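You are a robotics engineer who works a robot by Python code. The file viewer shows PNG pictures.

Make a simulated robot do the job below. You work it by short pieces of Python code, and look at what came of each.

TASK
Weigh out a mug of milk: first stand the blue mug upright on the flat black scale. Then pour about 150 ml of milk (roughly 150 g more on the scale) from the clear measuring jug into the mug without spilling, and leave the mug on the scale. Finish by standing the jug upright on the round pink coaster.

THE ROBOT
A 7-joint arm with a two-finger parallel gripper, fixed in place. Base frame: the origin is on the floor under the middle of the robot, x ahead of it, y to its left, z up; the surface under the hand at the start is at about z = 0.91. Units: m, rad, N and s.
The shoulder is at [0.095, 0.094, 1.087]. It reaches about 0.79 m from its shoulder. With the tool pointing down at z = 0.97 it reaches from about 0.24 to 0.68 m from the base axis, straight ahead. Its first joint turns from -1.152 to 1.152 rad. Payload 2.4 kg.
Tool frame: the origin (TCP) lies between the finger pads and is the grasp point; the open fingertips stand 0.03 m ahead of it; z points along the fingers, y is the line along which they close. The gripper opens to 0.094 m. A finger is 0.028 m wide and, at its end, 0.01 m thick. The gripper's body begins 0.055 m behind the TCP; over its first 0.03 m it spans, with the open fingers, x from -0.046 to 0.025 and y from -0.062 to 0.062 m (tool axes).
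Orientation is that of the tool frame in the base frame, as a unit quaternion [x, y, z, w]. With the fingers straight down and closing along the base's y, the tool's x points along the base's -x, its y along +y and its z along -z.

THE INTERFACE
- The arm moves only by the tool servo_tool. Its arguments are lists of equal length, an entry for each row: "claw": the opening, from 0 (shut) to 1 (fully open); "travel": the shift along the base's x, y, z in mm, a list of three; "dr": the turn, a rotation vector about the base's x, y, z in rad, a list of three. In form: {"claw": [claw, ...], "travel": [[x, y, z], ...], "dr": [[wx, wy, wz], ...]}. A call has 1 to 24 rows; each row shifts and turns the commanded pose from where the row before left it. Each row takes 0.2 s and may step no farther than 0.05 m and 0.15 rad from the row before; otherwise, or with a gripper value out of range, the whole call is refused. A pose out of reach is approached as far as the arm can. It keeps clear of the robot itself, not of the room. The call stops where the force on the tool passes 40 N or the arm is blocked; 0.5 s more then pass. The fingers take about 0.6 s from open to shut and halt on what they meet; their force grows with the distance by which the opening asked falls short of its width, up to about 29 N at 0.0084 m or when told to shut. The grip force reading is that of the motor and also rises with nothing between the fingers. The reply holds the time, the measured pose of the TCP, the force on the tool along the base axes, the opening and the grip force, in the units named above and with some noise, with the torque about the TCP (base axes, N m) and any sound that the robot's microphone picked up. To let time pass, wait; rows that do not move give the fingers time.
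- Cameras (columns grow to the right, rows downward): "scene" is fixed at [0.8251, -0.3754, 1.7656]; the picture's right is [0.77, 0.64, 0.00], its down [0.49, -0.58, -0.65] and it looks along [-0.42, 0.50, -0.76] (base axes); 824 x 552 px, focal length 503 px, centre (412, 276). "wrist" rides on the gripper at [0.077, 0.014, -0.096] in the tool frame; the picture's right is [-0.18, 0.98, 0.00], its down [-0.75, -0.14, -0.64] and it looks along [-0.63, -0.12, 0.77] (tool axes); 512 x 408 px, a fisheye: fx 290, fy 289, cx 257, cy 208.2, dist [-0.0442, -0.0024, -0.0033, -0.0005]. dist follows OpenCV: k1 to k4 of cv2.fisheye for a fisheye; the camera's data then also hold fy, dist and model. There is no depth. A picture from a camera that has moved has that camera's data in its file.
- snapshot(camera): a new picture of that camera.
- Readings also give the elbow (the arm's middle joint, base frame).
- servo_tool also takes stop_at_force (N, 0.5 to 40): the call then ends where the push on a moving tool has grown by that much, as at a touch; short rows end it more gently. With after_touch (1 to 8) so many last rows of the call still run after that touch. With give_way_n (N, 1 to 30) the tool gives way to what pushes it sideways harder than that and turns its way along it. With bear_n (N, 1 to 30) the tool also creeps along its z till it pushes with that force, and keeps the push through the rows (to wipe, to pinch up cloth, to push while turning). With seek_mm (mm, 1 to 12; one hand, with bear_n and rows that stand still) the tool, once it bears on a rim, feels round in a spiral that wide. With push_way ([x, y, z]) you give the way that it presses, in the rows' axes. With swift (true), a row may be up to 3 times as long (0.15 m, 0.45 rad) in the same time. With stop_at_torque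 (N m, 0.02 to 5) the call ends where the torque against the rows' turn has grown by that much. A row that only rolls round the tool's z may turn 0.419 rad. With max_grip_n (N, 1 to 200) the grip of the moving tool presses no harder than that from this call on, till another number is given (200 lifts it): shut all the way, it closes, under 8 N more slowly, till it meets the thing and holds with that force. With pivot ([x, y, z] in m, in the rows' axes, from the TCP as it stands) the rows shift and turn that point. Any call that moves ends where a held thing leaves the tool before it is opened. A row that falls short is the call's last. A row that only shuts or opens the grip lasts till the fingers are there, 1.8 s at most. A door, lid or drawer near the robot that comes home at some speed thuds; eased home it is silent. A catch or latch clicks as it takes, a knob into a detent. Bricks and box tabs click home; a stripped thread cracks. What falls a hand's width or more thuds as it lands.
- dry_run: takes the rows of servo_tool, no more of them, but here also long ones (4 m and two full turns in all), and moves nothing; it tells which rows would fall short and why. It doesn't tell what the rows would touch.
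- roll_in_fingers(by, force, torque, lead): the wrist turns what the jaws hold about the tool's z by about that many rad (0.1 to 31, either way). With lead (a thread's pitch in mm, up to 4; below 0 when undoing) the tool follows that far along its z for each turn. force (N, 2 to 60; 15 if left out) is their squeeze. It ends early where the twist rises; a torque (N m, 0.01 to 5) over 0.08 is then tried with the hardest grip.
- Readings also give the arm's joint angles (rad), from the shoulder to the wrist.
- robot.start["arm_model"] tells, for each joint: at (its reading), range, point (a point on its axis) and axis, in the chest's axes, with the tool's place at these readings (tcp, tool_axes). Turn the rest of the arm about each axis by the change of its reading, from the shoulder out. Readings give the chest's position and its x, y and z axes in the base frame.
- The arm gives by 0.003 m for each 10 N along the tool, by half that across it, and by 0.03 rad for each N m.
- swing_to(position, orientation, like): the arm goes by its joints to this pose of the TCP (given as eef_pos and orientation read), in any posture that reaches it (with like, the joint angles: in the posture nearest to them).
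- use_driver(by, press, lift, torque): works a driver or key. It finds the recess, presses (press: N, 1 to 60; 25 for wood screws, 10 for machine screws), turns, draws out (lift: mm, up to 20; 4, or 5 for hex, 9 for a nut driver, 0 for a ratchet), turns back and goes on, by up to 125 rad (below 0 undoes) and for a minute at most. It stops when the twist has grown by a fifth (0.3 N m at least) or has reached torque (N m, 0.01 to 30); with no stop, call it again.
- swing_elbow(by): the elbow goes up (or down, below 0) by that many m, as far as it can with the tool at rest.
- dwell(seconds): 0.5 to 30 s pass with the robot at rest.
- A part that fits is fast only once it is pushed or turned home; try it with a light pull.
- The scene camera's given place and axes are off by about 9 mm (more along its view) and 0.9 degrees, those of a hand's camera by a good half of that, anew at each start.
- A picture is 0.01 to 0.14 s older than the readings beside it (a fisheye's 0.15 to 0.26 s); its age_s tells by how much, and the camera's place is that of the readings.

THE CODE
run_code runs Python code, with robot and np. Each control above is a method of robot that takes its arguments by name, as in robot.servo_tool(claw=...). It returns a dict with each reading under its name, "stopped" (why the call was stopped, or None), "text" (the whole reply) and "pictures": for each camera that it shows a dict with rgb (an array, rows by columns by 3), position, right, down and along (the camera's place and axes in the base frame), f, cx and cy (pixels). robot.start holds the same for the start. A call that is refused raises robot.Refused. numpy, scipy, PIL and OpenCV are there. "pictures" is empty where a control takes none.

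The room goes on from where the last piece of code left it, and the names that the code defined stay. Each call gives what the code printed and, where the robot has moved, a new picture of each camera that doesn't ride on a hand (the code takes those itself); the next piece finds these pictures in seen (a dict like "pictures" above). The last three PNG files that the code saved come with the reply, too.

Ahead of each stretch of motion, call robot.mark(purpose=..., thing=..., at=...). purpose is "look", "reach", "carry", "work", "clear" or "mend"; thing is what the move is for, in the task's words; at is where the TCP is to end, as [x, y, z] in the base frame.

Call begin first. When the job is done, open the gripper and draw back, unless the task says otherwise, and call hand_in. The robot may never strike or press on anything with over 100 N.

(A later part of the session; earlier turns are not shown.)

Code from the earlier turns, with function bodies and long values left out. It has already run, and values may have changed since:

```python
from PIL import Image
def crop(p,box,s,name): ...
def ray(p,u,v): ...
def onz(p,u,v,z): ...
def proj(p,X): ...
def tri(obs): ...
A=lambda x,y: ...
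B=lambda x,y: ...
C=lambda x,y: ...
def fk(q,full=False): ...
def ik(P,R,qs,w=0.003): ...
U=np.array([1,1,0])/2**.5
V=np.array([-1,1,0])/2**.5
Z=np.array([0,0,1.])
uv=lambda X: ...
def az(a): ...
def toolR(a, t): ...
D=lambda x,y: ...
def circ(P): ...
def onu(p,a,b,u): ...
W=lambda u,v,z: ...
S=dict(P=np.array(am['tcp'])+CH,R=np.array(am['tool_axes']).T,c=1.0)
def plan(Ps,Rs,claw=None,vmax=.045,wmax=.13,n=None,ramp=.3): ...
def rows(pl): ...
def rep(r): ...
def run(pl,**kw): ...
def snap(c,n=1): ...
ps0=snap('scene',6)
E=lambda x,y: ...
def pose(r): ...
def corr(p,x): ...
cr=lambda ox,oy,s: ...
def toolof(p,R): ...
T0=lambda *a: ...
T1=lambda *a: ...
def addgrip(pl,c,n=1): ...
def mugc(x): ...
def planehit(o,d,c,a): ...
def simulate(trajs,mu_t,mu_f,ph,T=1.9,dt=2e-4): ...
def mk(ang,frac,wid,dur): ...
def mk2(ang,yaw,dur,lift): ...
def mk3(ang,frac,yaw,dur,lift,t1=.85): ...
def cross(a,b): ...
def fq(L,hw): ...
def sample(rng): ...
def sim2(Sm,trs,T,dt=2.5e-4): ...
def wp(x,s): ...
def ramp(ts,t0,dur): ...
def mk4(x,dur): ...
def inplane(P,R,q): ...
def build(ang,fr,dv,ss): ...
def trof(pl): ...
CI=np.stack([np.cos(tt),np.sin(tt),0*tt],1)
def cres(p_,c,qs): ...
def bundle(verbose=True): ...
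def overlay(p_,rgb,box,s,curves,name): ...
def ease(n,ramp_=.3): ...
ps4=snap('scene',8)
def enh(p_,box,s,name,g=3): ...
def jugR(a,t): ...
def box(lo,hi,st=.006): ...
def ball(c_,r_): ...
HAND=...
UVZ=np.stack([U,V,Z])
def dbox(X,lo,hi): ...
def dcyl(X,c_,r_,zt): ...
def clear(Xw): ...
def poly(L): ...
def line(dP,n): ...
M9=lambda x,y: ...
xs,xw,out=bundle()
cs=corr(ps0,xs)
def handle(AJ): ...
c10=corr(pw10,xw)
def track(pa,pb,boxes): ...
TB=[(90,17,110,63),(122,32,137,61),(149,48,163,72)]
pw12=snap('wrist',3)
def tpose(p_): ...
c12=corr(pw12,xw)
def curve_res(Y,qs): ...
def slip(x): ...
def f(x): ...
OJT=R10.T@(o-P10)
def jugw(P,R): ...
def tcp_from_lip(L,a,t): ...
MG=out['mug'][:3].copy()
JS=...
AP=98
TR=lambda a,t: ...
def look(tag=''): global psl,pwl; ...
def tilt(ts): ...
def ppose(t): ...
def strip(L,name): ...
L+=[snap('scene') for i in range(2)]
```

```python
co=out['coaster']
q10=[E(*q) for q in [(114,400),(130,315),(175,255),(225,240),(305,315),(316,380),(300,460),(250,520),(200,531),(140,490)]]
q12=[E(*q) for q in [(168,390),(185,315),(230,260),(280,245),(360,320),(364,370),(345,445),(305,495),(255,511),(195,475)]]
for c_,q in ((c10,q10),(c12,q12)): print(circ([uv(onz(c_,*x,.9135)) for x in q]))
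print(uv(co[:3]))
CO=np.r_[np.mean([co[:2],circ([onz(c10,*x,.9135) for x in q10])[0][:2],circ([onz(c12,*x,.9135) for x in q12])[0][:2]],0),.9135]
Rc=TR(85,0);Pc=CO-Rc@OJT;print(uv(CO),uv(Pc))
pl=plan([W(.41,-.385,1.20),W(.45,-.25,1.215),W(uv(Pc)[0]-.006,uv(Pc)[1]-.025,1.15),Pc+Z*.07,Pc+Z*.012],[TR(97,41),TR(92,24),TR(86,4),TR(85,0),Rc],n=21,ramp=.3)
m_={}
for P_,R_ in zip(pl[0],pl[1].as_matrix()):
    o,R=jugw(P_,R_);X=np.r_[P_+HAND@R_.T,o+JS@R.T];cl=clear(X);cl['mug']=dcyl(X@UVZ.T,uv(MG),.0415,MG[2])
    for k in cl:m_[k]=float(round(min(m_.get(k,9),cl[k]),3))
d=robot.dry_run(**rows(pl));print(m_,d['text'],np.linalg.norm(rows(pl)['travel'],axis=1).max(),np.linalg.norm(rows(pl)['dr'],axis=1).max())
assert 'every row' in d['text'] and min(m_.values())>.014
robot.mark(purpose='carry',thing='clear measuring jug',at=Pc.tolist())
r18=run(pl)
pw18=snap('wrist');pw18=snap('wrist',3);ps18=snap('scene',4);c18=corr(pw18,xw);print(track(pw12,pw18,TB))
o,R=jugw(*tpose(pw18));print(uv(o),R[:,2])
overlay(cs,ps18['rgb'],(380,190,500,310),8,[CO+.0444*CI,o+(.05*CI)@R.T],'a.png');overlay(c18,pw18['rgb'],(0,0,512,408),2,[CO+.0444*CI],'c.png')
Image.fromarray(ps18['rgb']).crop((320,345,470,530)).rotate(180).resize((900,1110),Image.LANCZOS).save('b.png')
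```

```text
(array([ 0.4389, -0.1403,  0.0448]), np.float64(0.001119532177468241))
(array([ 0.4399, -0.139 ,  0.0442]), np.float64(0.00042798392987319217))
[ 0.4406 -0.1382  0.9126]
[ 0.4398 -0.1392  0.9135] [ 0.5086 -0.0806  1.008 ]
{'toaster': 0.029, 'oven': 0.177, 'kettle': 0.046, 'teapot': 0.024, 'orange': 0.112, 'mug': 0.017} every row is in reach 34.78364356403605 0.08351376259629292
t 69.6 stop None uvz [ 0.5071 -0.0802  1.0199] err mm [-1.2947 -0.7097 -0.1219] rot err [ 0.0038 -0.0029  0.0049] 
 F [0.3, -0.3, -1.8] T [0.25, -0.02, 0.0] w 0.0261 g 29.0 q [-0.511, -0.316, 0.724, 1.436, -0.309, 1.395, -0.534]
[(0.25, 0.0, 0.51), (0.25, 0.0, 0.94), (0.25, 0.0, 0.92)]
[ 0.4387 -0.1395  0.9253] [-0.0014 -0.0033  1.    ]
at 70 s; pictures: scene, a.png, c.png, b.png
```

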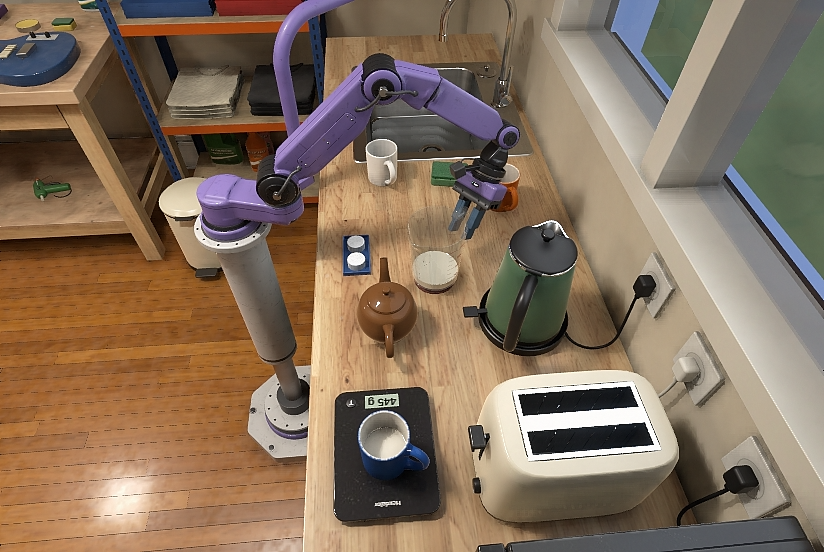

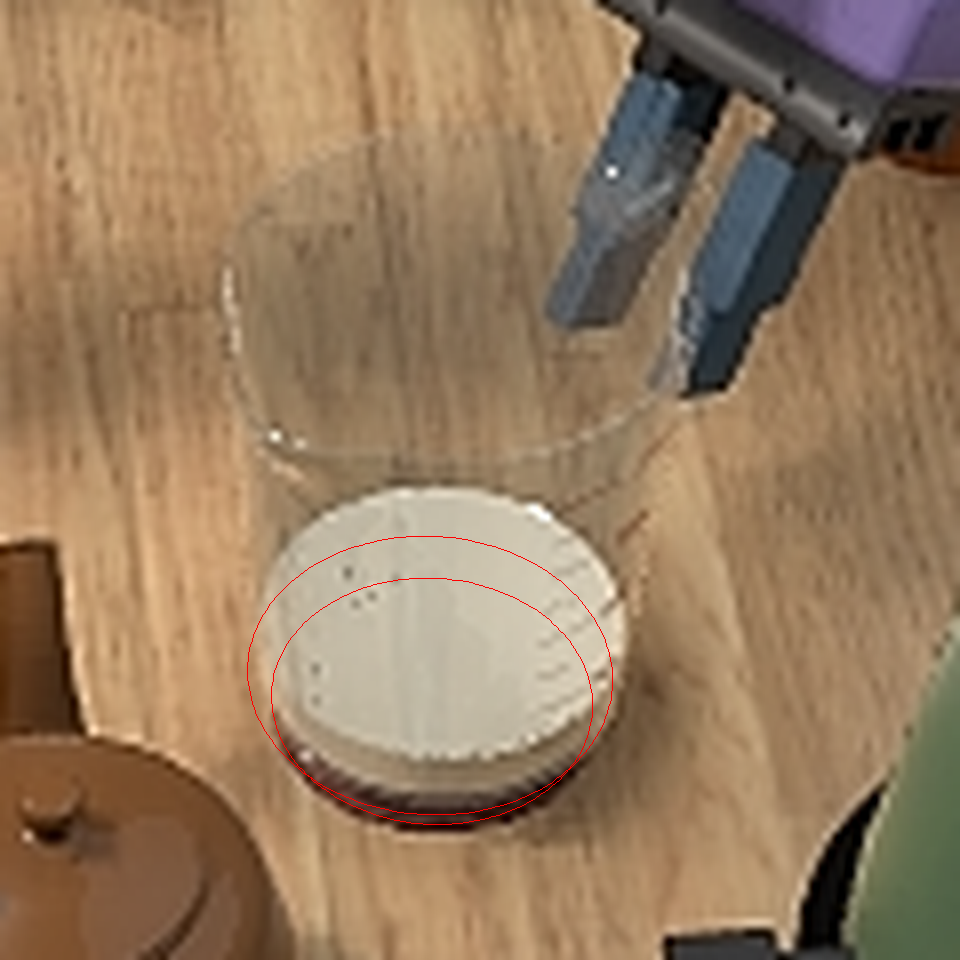

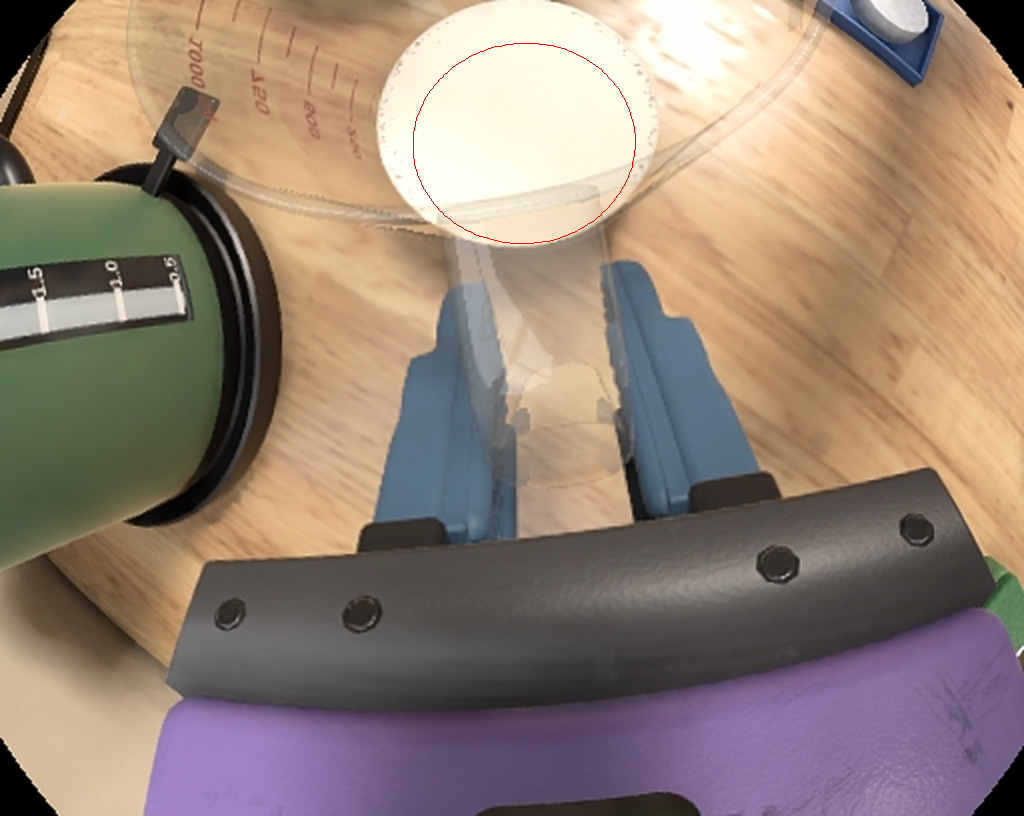

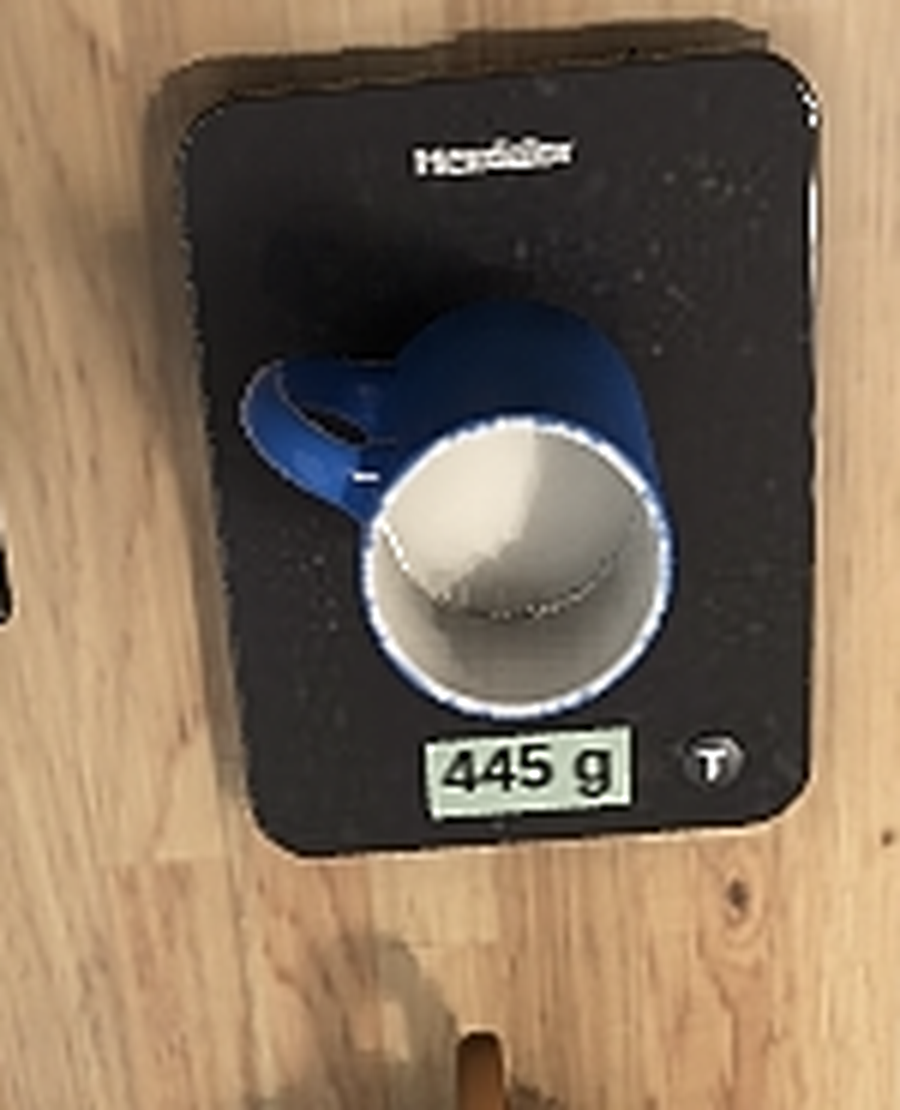

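```python
robot.mark(purpose='carry',thing='clear measuring jug',at=Pc.tolist())
r19=run(line(W(-.002,-.001,-.021),7),stop_at_force=2.5)
pw19=snap('wrist');pw19=snap('wrist',2);print(track(pw12,pw19,TB));o,R=jugw(*tpose(pw19));print(uv(o),R[:,2])
overlay(cs,snap('scene',3)['rgb'],(380,190,500,310),8,[CO+.0444*CI],'a.png')
```

```text
time_s: 71.1
eef_pos: [0.4162, 0.3012, 1.0099]
orientation: [-0.649, 0.718, -0.172, -0.184]
contact_force: [0.2, -0.5, -2.9]
ft_torque: [0.22, -0.04, 0.03]
width: 0.0261
grasp_force: 28.9
joint angles: [-0.511, -0.312, 0.745, 1.436, -0.311, 1.381, -0.524]
elbow: [0.2647, 0.2249, 1.3172]
joints allow a turn about the tool's z of: [3.665, -2.443]
chest position: [-0.0001, 0.0004, 1.1196]
chest axes: [[1.0, 0.0, 0.0], [0.0, 1.0, 0.0], [0.0, 0.0, 1.0]]
stopped in row 5: the force on the tool changed by as much as was asked; the commanded pose now lies on the row's line, as far along as the tool got
t 71.1 stop stopped in row 5: the force on the tool changed by as much as was asked; the commanded pose now lies on the row's line, as far along as the tool got uvz [ 0.5073 -0.0813  1.0099] err mm [0. 0. 0.] rot err [0. 0. 0.] 
 F [0.2, -0.5, -2.9] T [0.22, -0.04, 0.03] w 0.0261 g 28.9 q [-0.511, -0.312, 0.745, 1.436, -0.311, 1.381, -0.524]
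[(0.25, 0.0, 0.72), (0.25, 0.0, 0.94), (0.25, 0.0, 0.9)]
[ 0.4384 -0.1397  0.9169] [-0.0007  0.0027  1.    ]
at 71 s; pictures: scene, a.png
```

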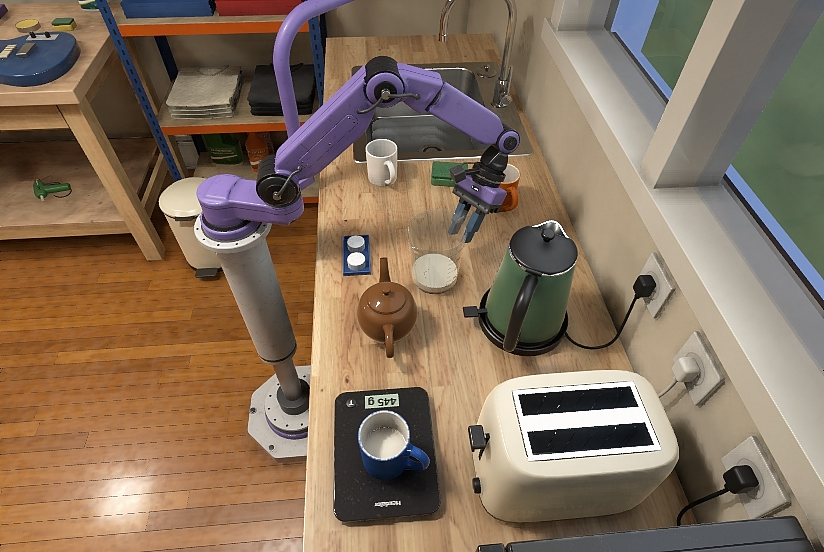

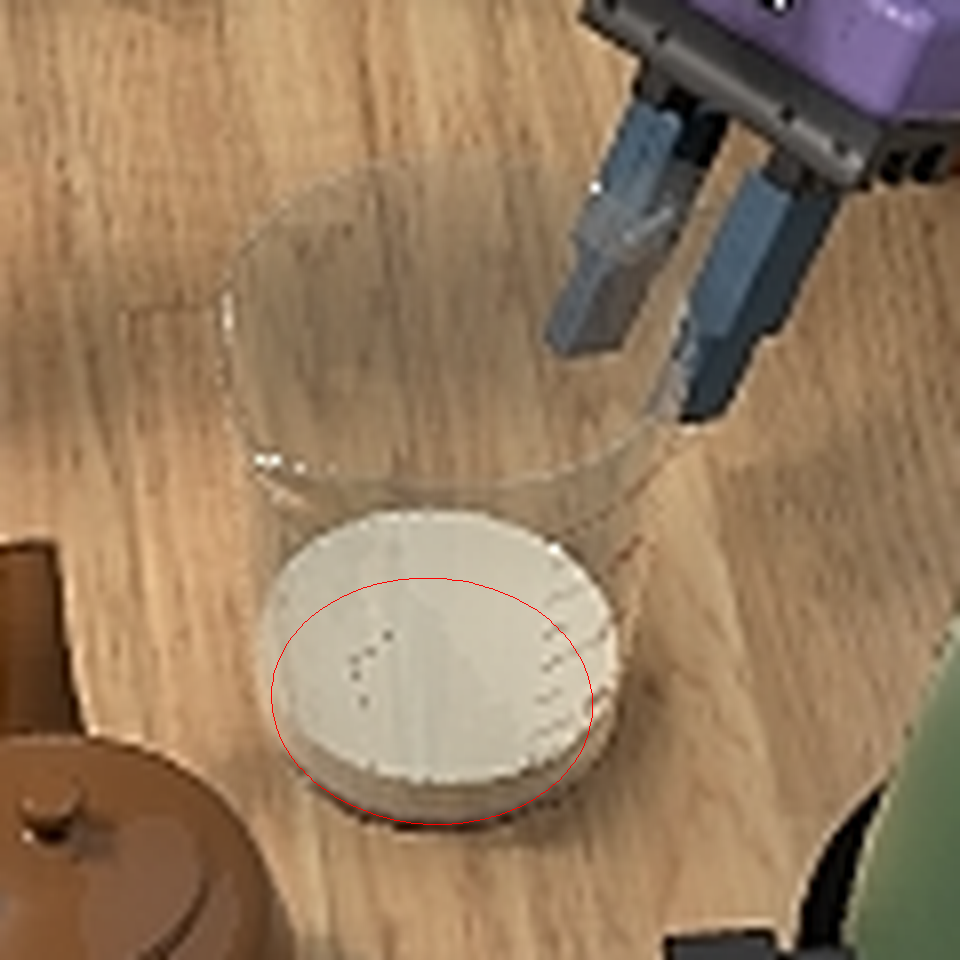

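```python
r20=run(line(-Z*.002,1))
if r20['ft_torque'][0]<.14:
    Pe=S['P']+az(85)*.055+Z*.16
    robot.mark(purpose='clear',thing='clear measuring jug',at=Pe.tolist())
    pl=line(Z*0,1);r21=run((pl[0],pl[1],np.array([.75])))
    pl=plan([S['P']+az(85)*.035+Z*.07,Pe],[S['R'],toolR(82,-15)],claw=1.0,n=8)
    d=robot.dry_run(**rows(pl));print(d['text']);assert 'every row' in d['text']
    r22=run(pl)
    ps22=snap('scene',5);pw22=snap('wrist');pw22=snap('wrist',2)
    overlay(cs,ps22['rgb'],(380,190,500,310),8,[CO+.0444*CI],'a.png');overlay(corr(pw22,xw),pw22['rgb'],(0,0,512,408),2,[CO+.0444*CI],'c.png')
    Image.fromarray(np.clip(np.abs(ps22['rgb'].astype(int)-ps0['rgb'])*3,0,255).astype(np.uint8)).crop((300,100,720,552)).resize((840,904)).save('b.png')
```

```text
t 71.7 stop None uvz [ 0.5085 -0.0804  1.0081] err mm [0.2 1.5 0.2] rot err [-0.0087 -0.0012  0.0048] 
 F [2.6, 1.3, 2.7] T [-0.07, 0.0, 0.08] w 0.0261 g 29.5 q [-0.515, -0.312, 0.754, 1.429, -0.314, 1.389, -0.522]
t 73.0 stop None uvz [ 0.5081 -0.0803  1.0084] err mm [-0.1  1.3  0.5] rot err [-0.0087 -0.0012  0.0048] 
 F [-0.2, -0.1, 0.1] T [0.0, 0.03, -0.02] w 0.0706 g 0.0 q [-0.515, -0.314, 0.752, 1.431, -0.316, 1.389, -0.52]
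every row is in reach
t 74.9 stop None uvz [ 0.5492 -0.0455  1.1681] err mm [-0.4936  0.2093  0.2   ] rot err [0.0049 0.003  0.0022] 
 F [0.1, -0.9, -0.5] T [0.02, 0.02, 0.01] w 0.0941 g 0.0 q [-0.571, -0.243, 0.611, 0.998, -0.15, 1.74, -0.63]
at 75 s; pictures: scene, a.png, c.png, b.png
```

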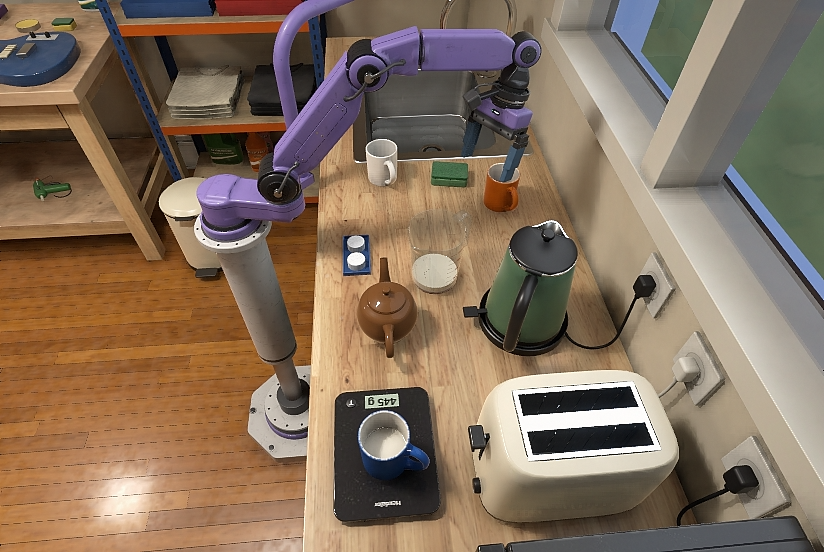

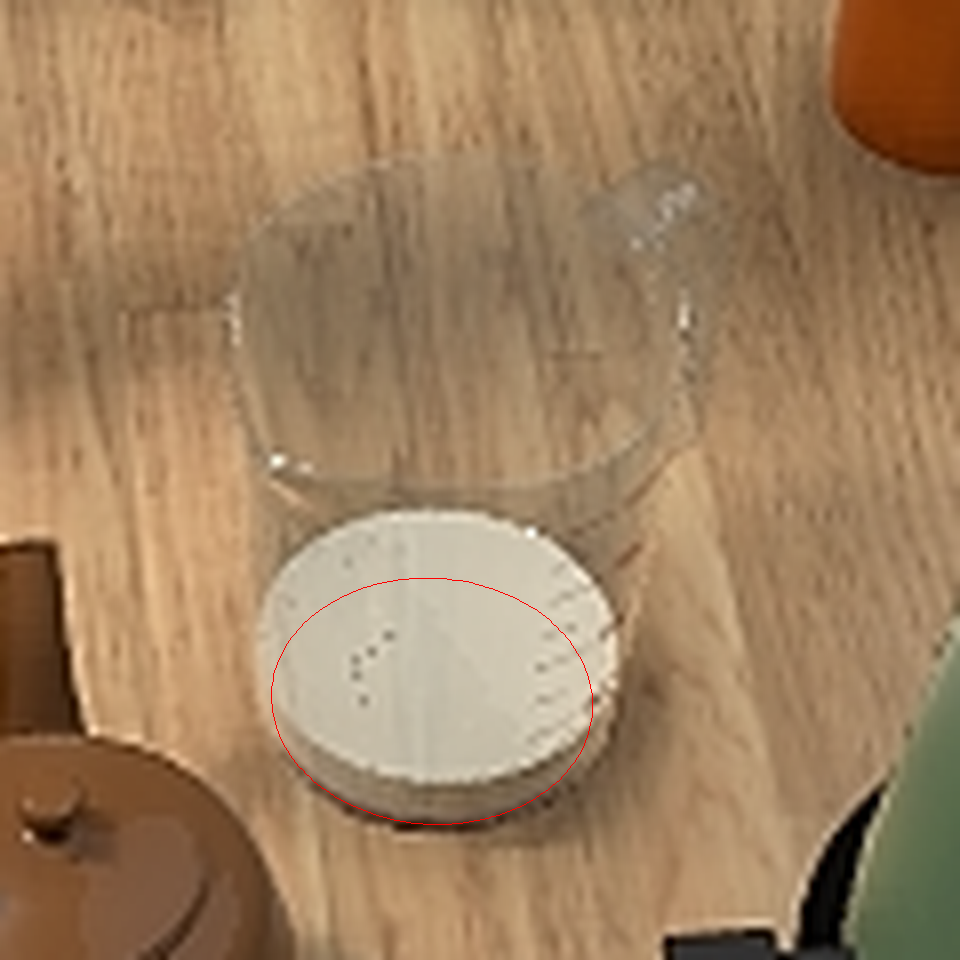

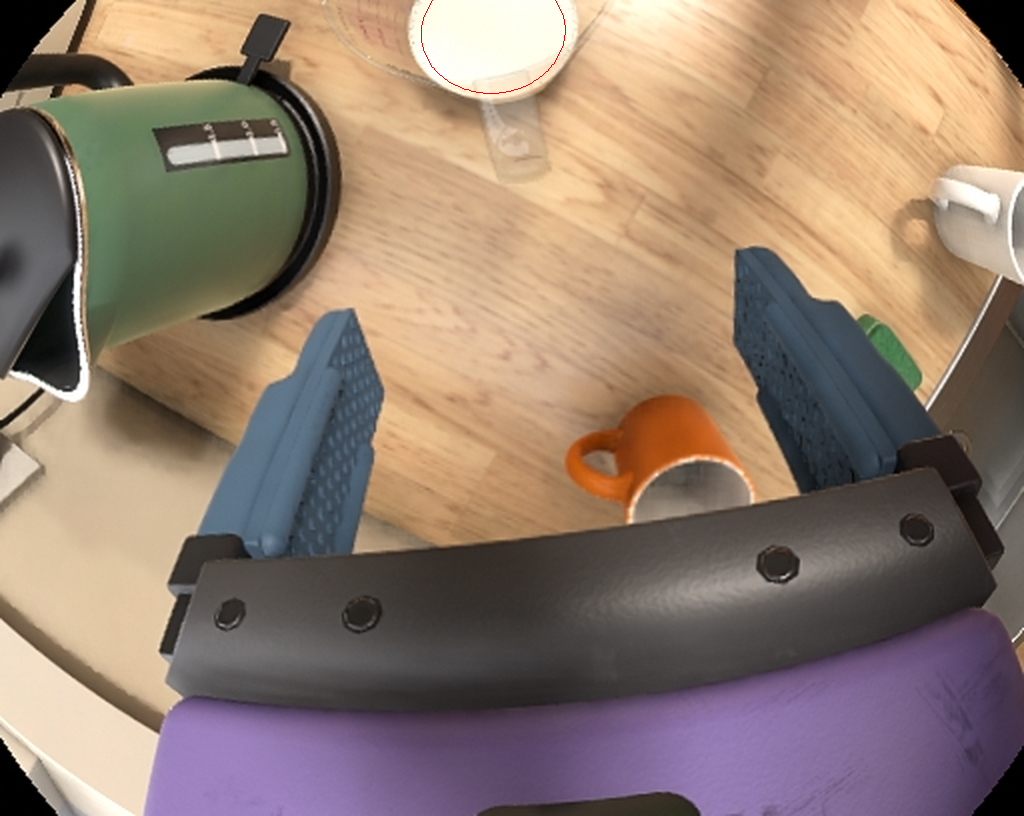

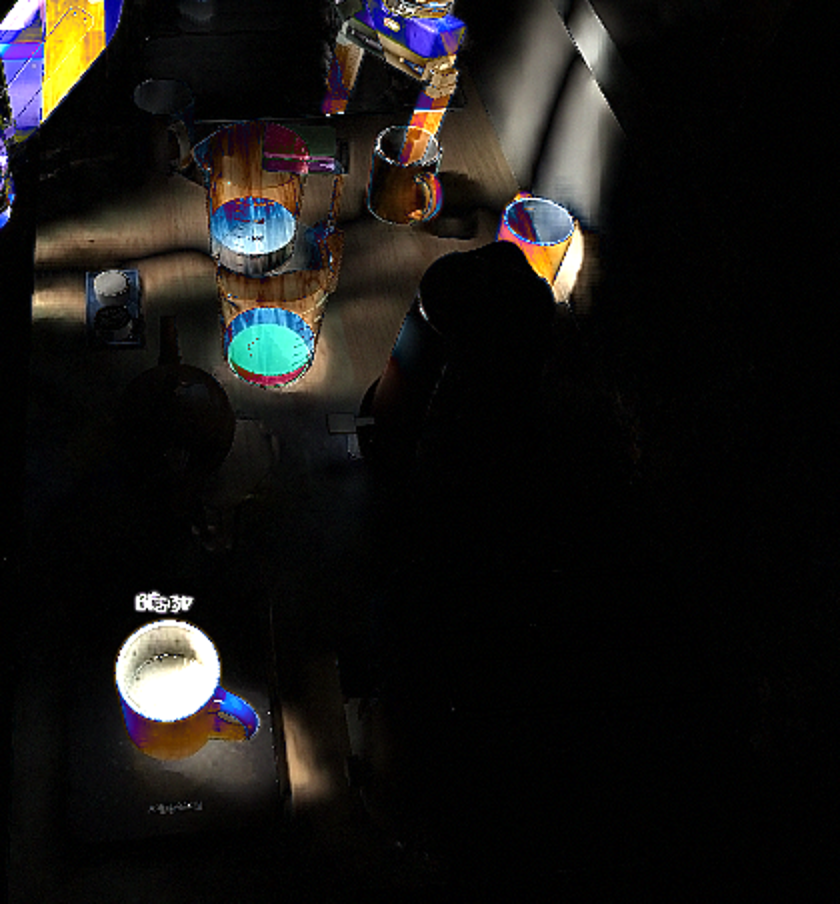

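```python
ims=[np.array(Image.fromarray(p_['rgb']).crop((478,155,530,218)).resize((520,630),Image.LANCZOS)) for p_ in (ps0,ps4,psl)];Image.fromarray(np.concatenate(ims,1)).save('a.png')
print(track(ps0,psl,[(486,161,522,184),(503,185,523,212)]))
```

```text
[(-0.75, 0.0, 0.75), (-2.25, 0.25, 0.84)]
at 75 s; pictures: a.png
```

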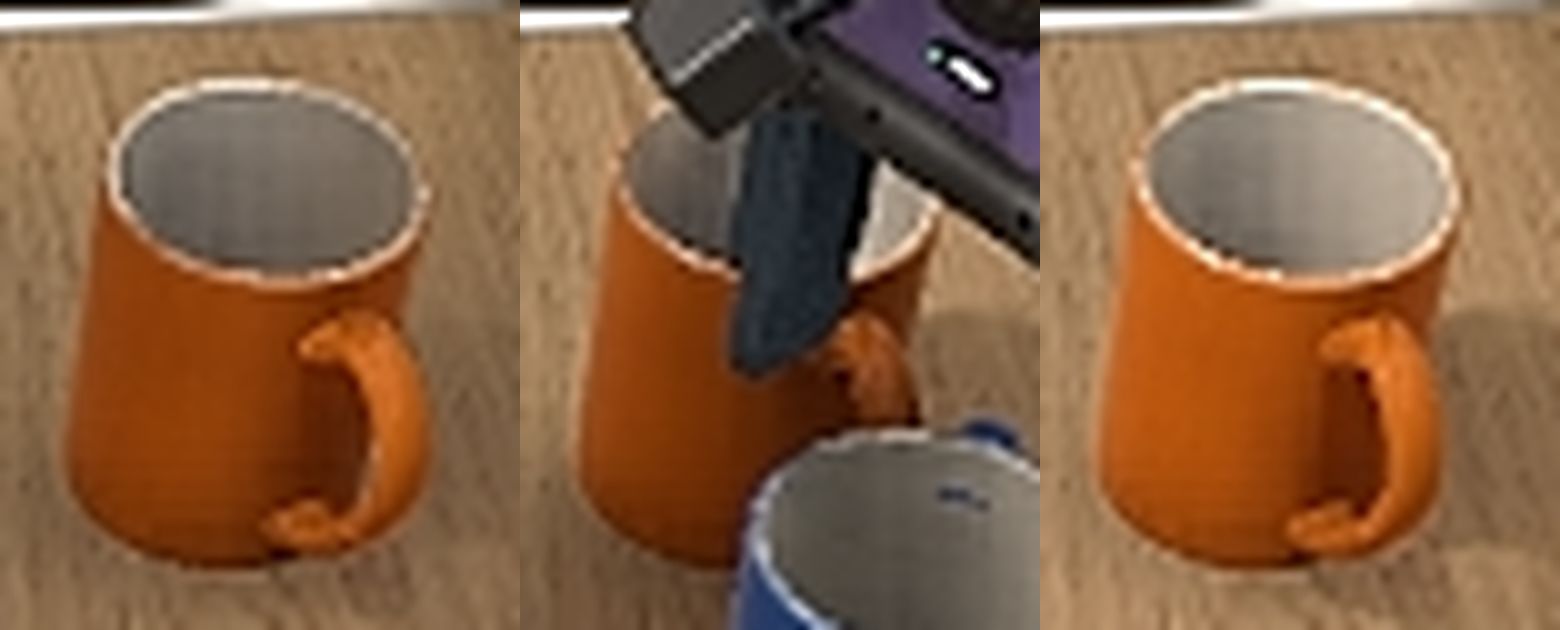

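Request:
hand_in()

```text
Handed in.
```

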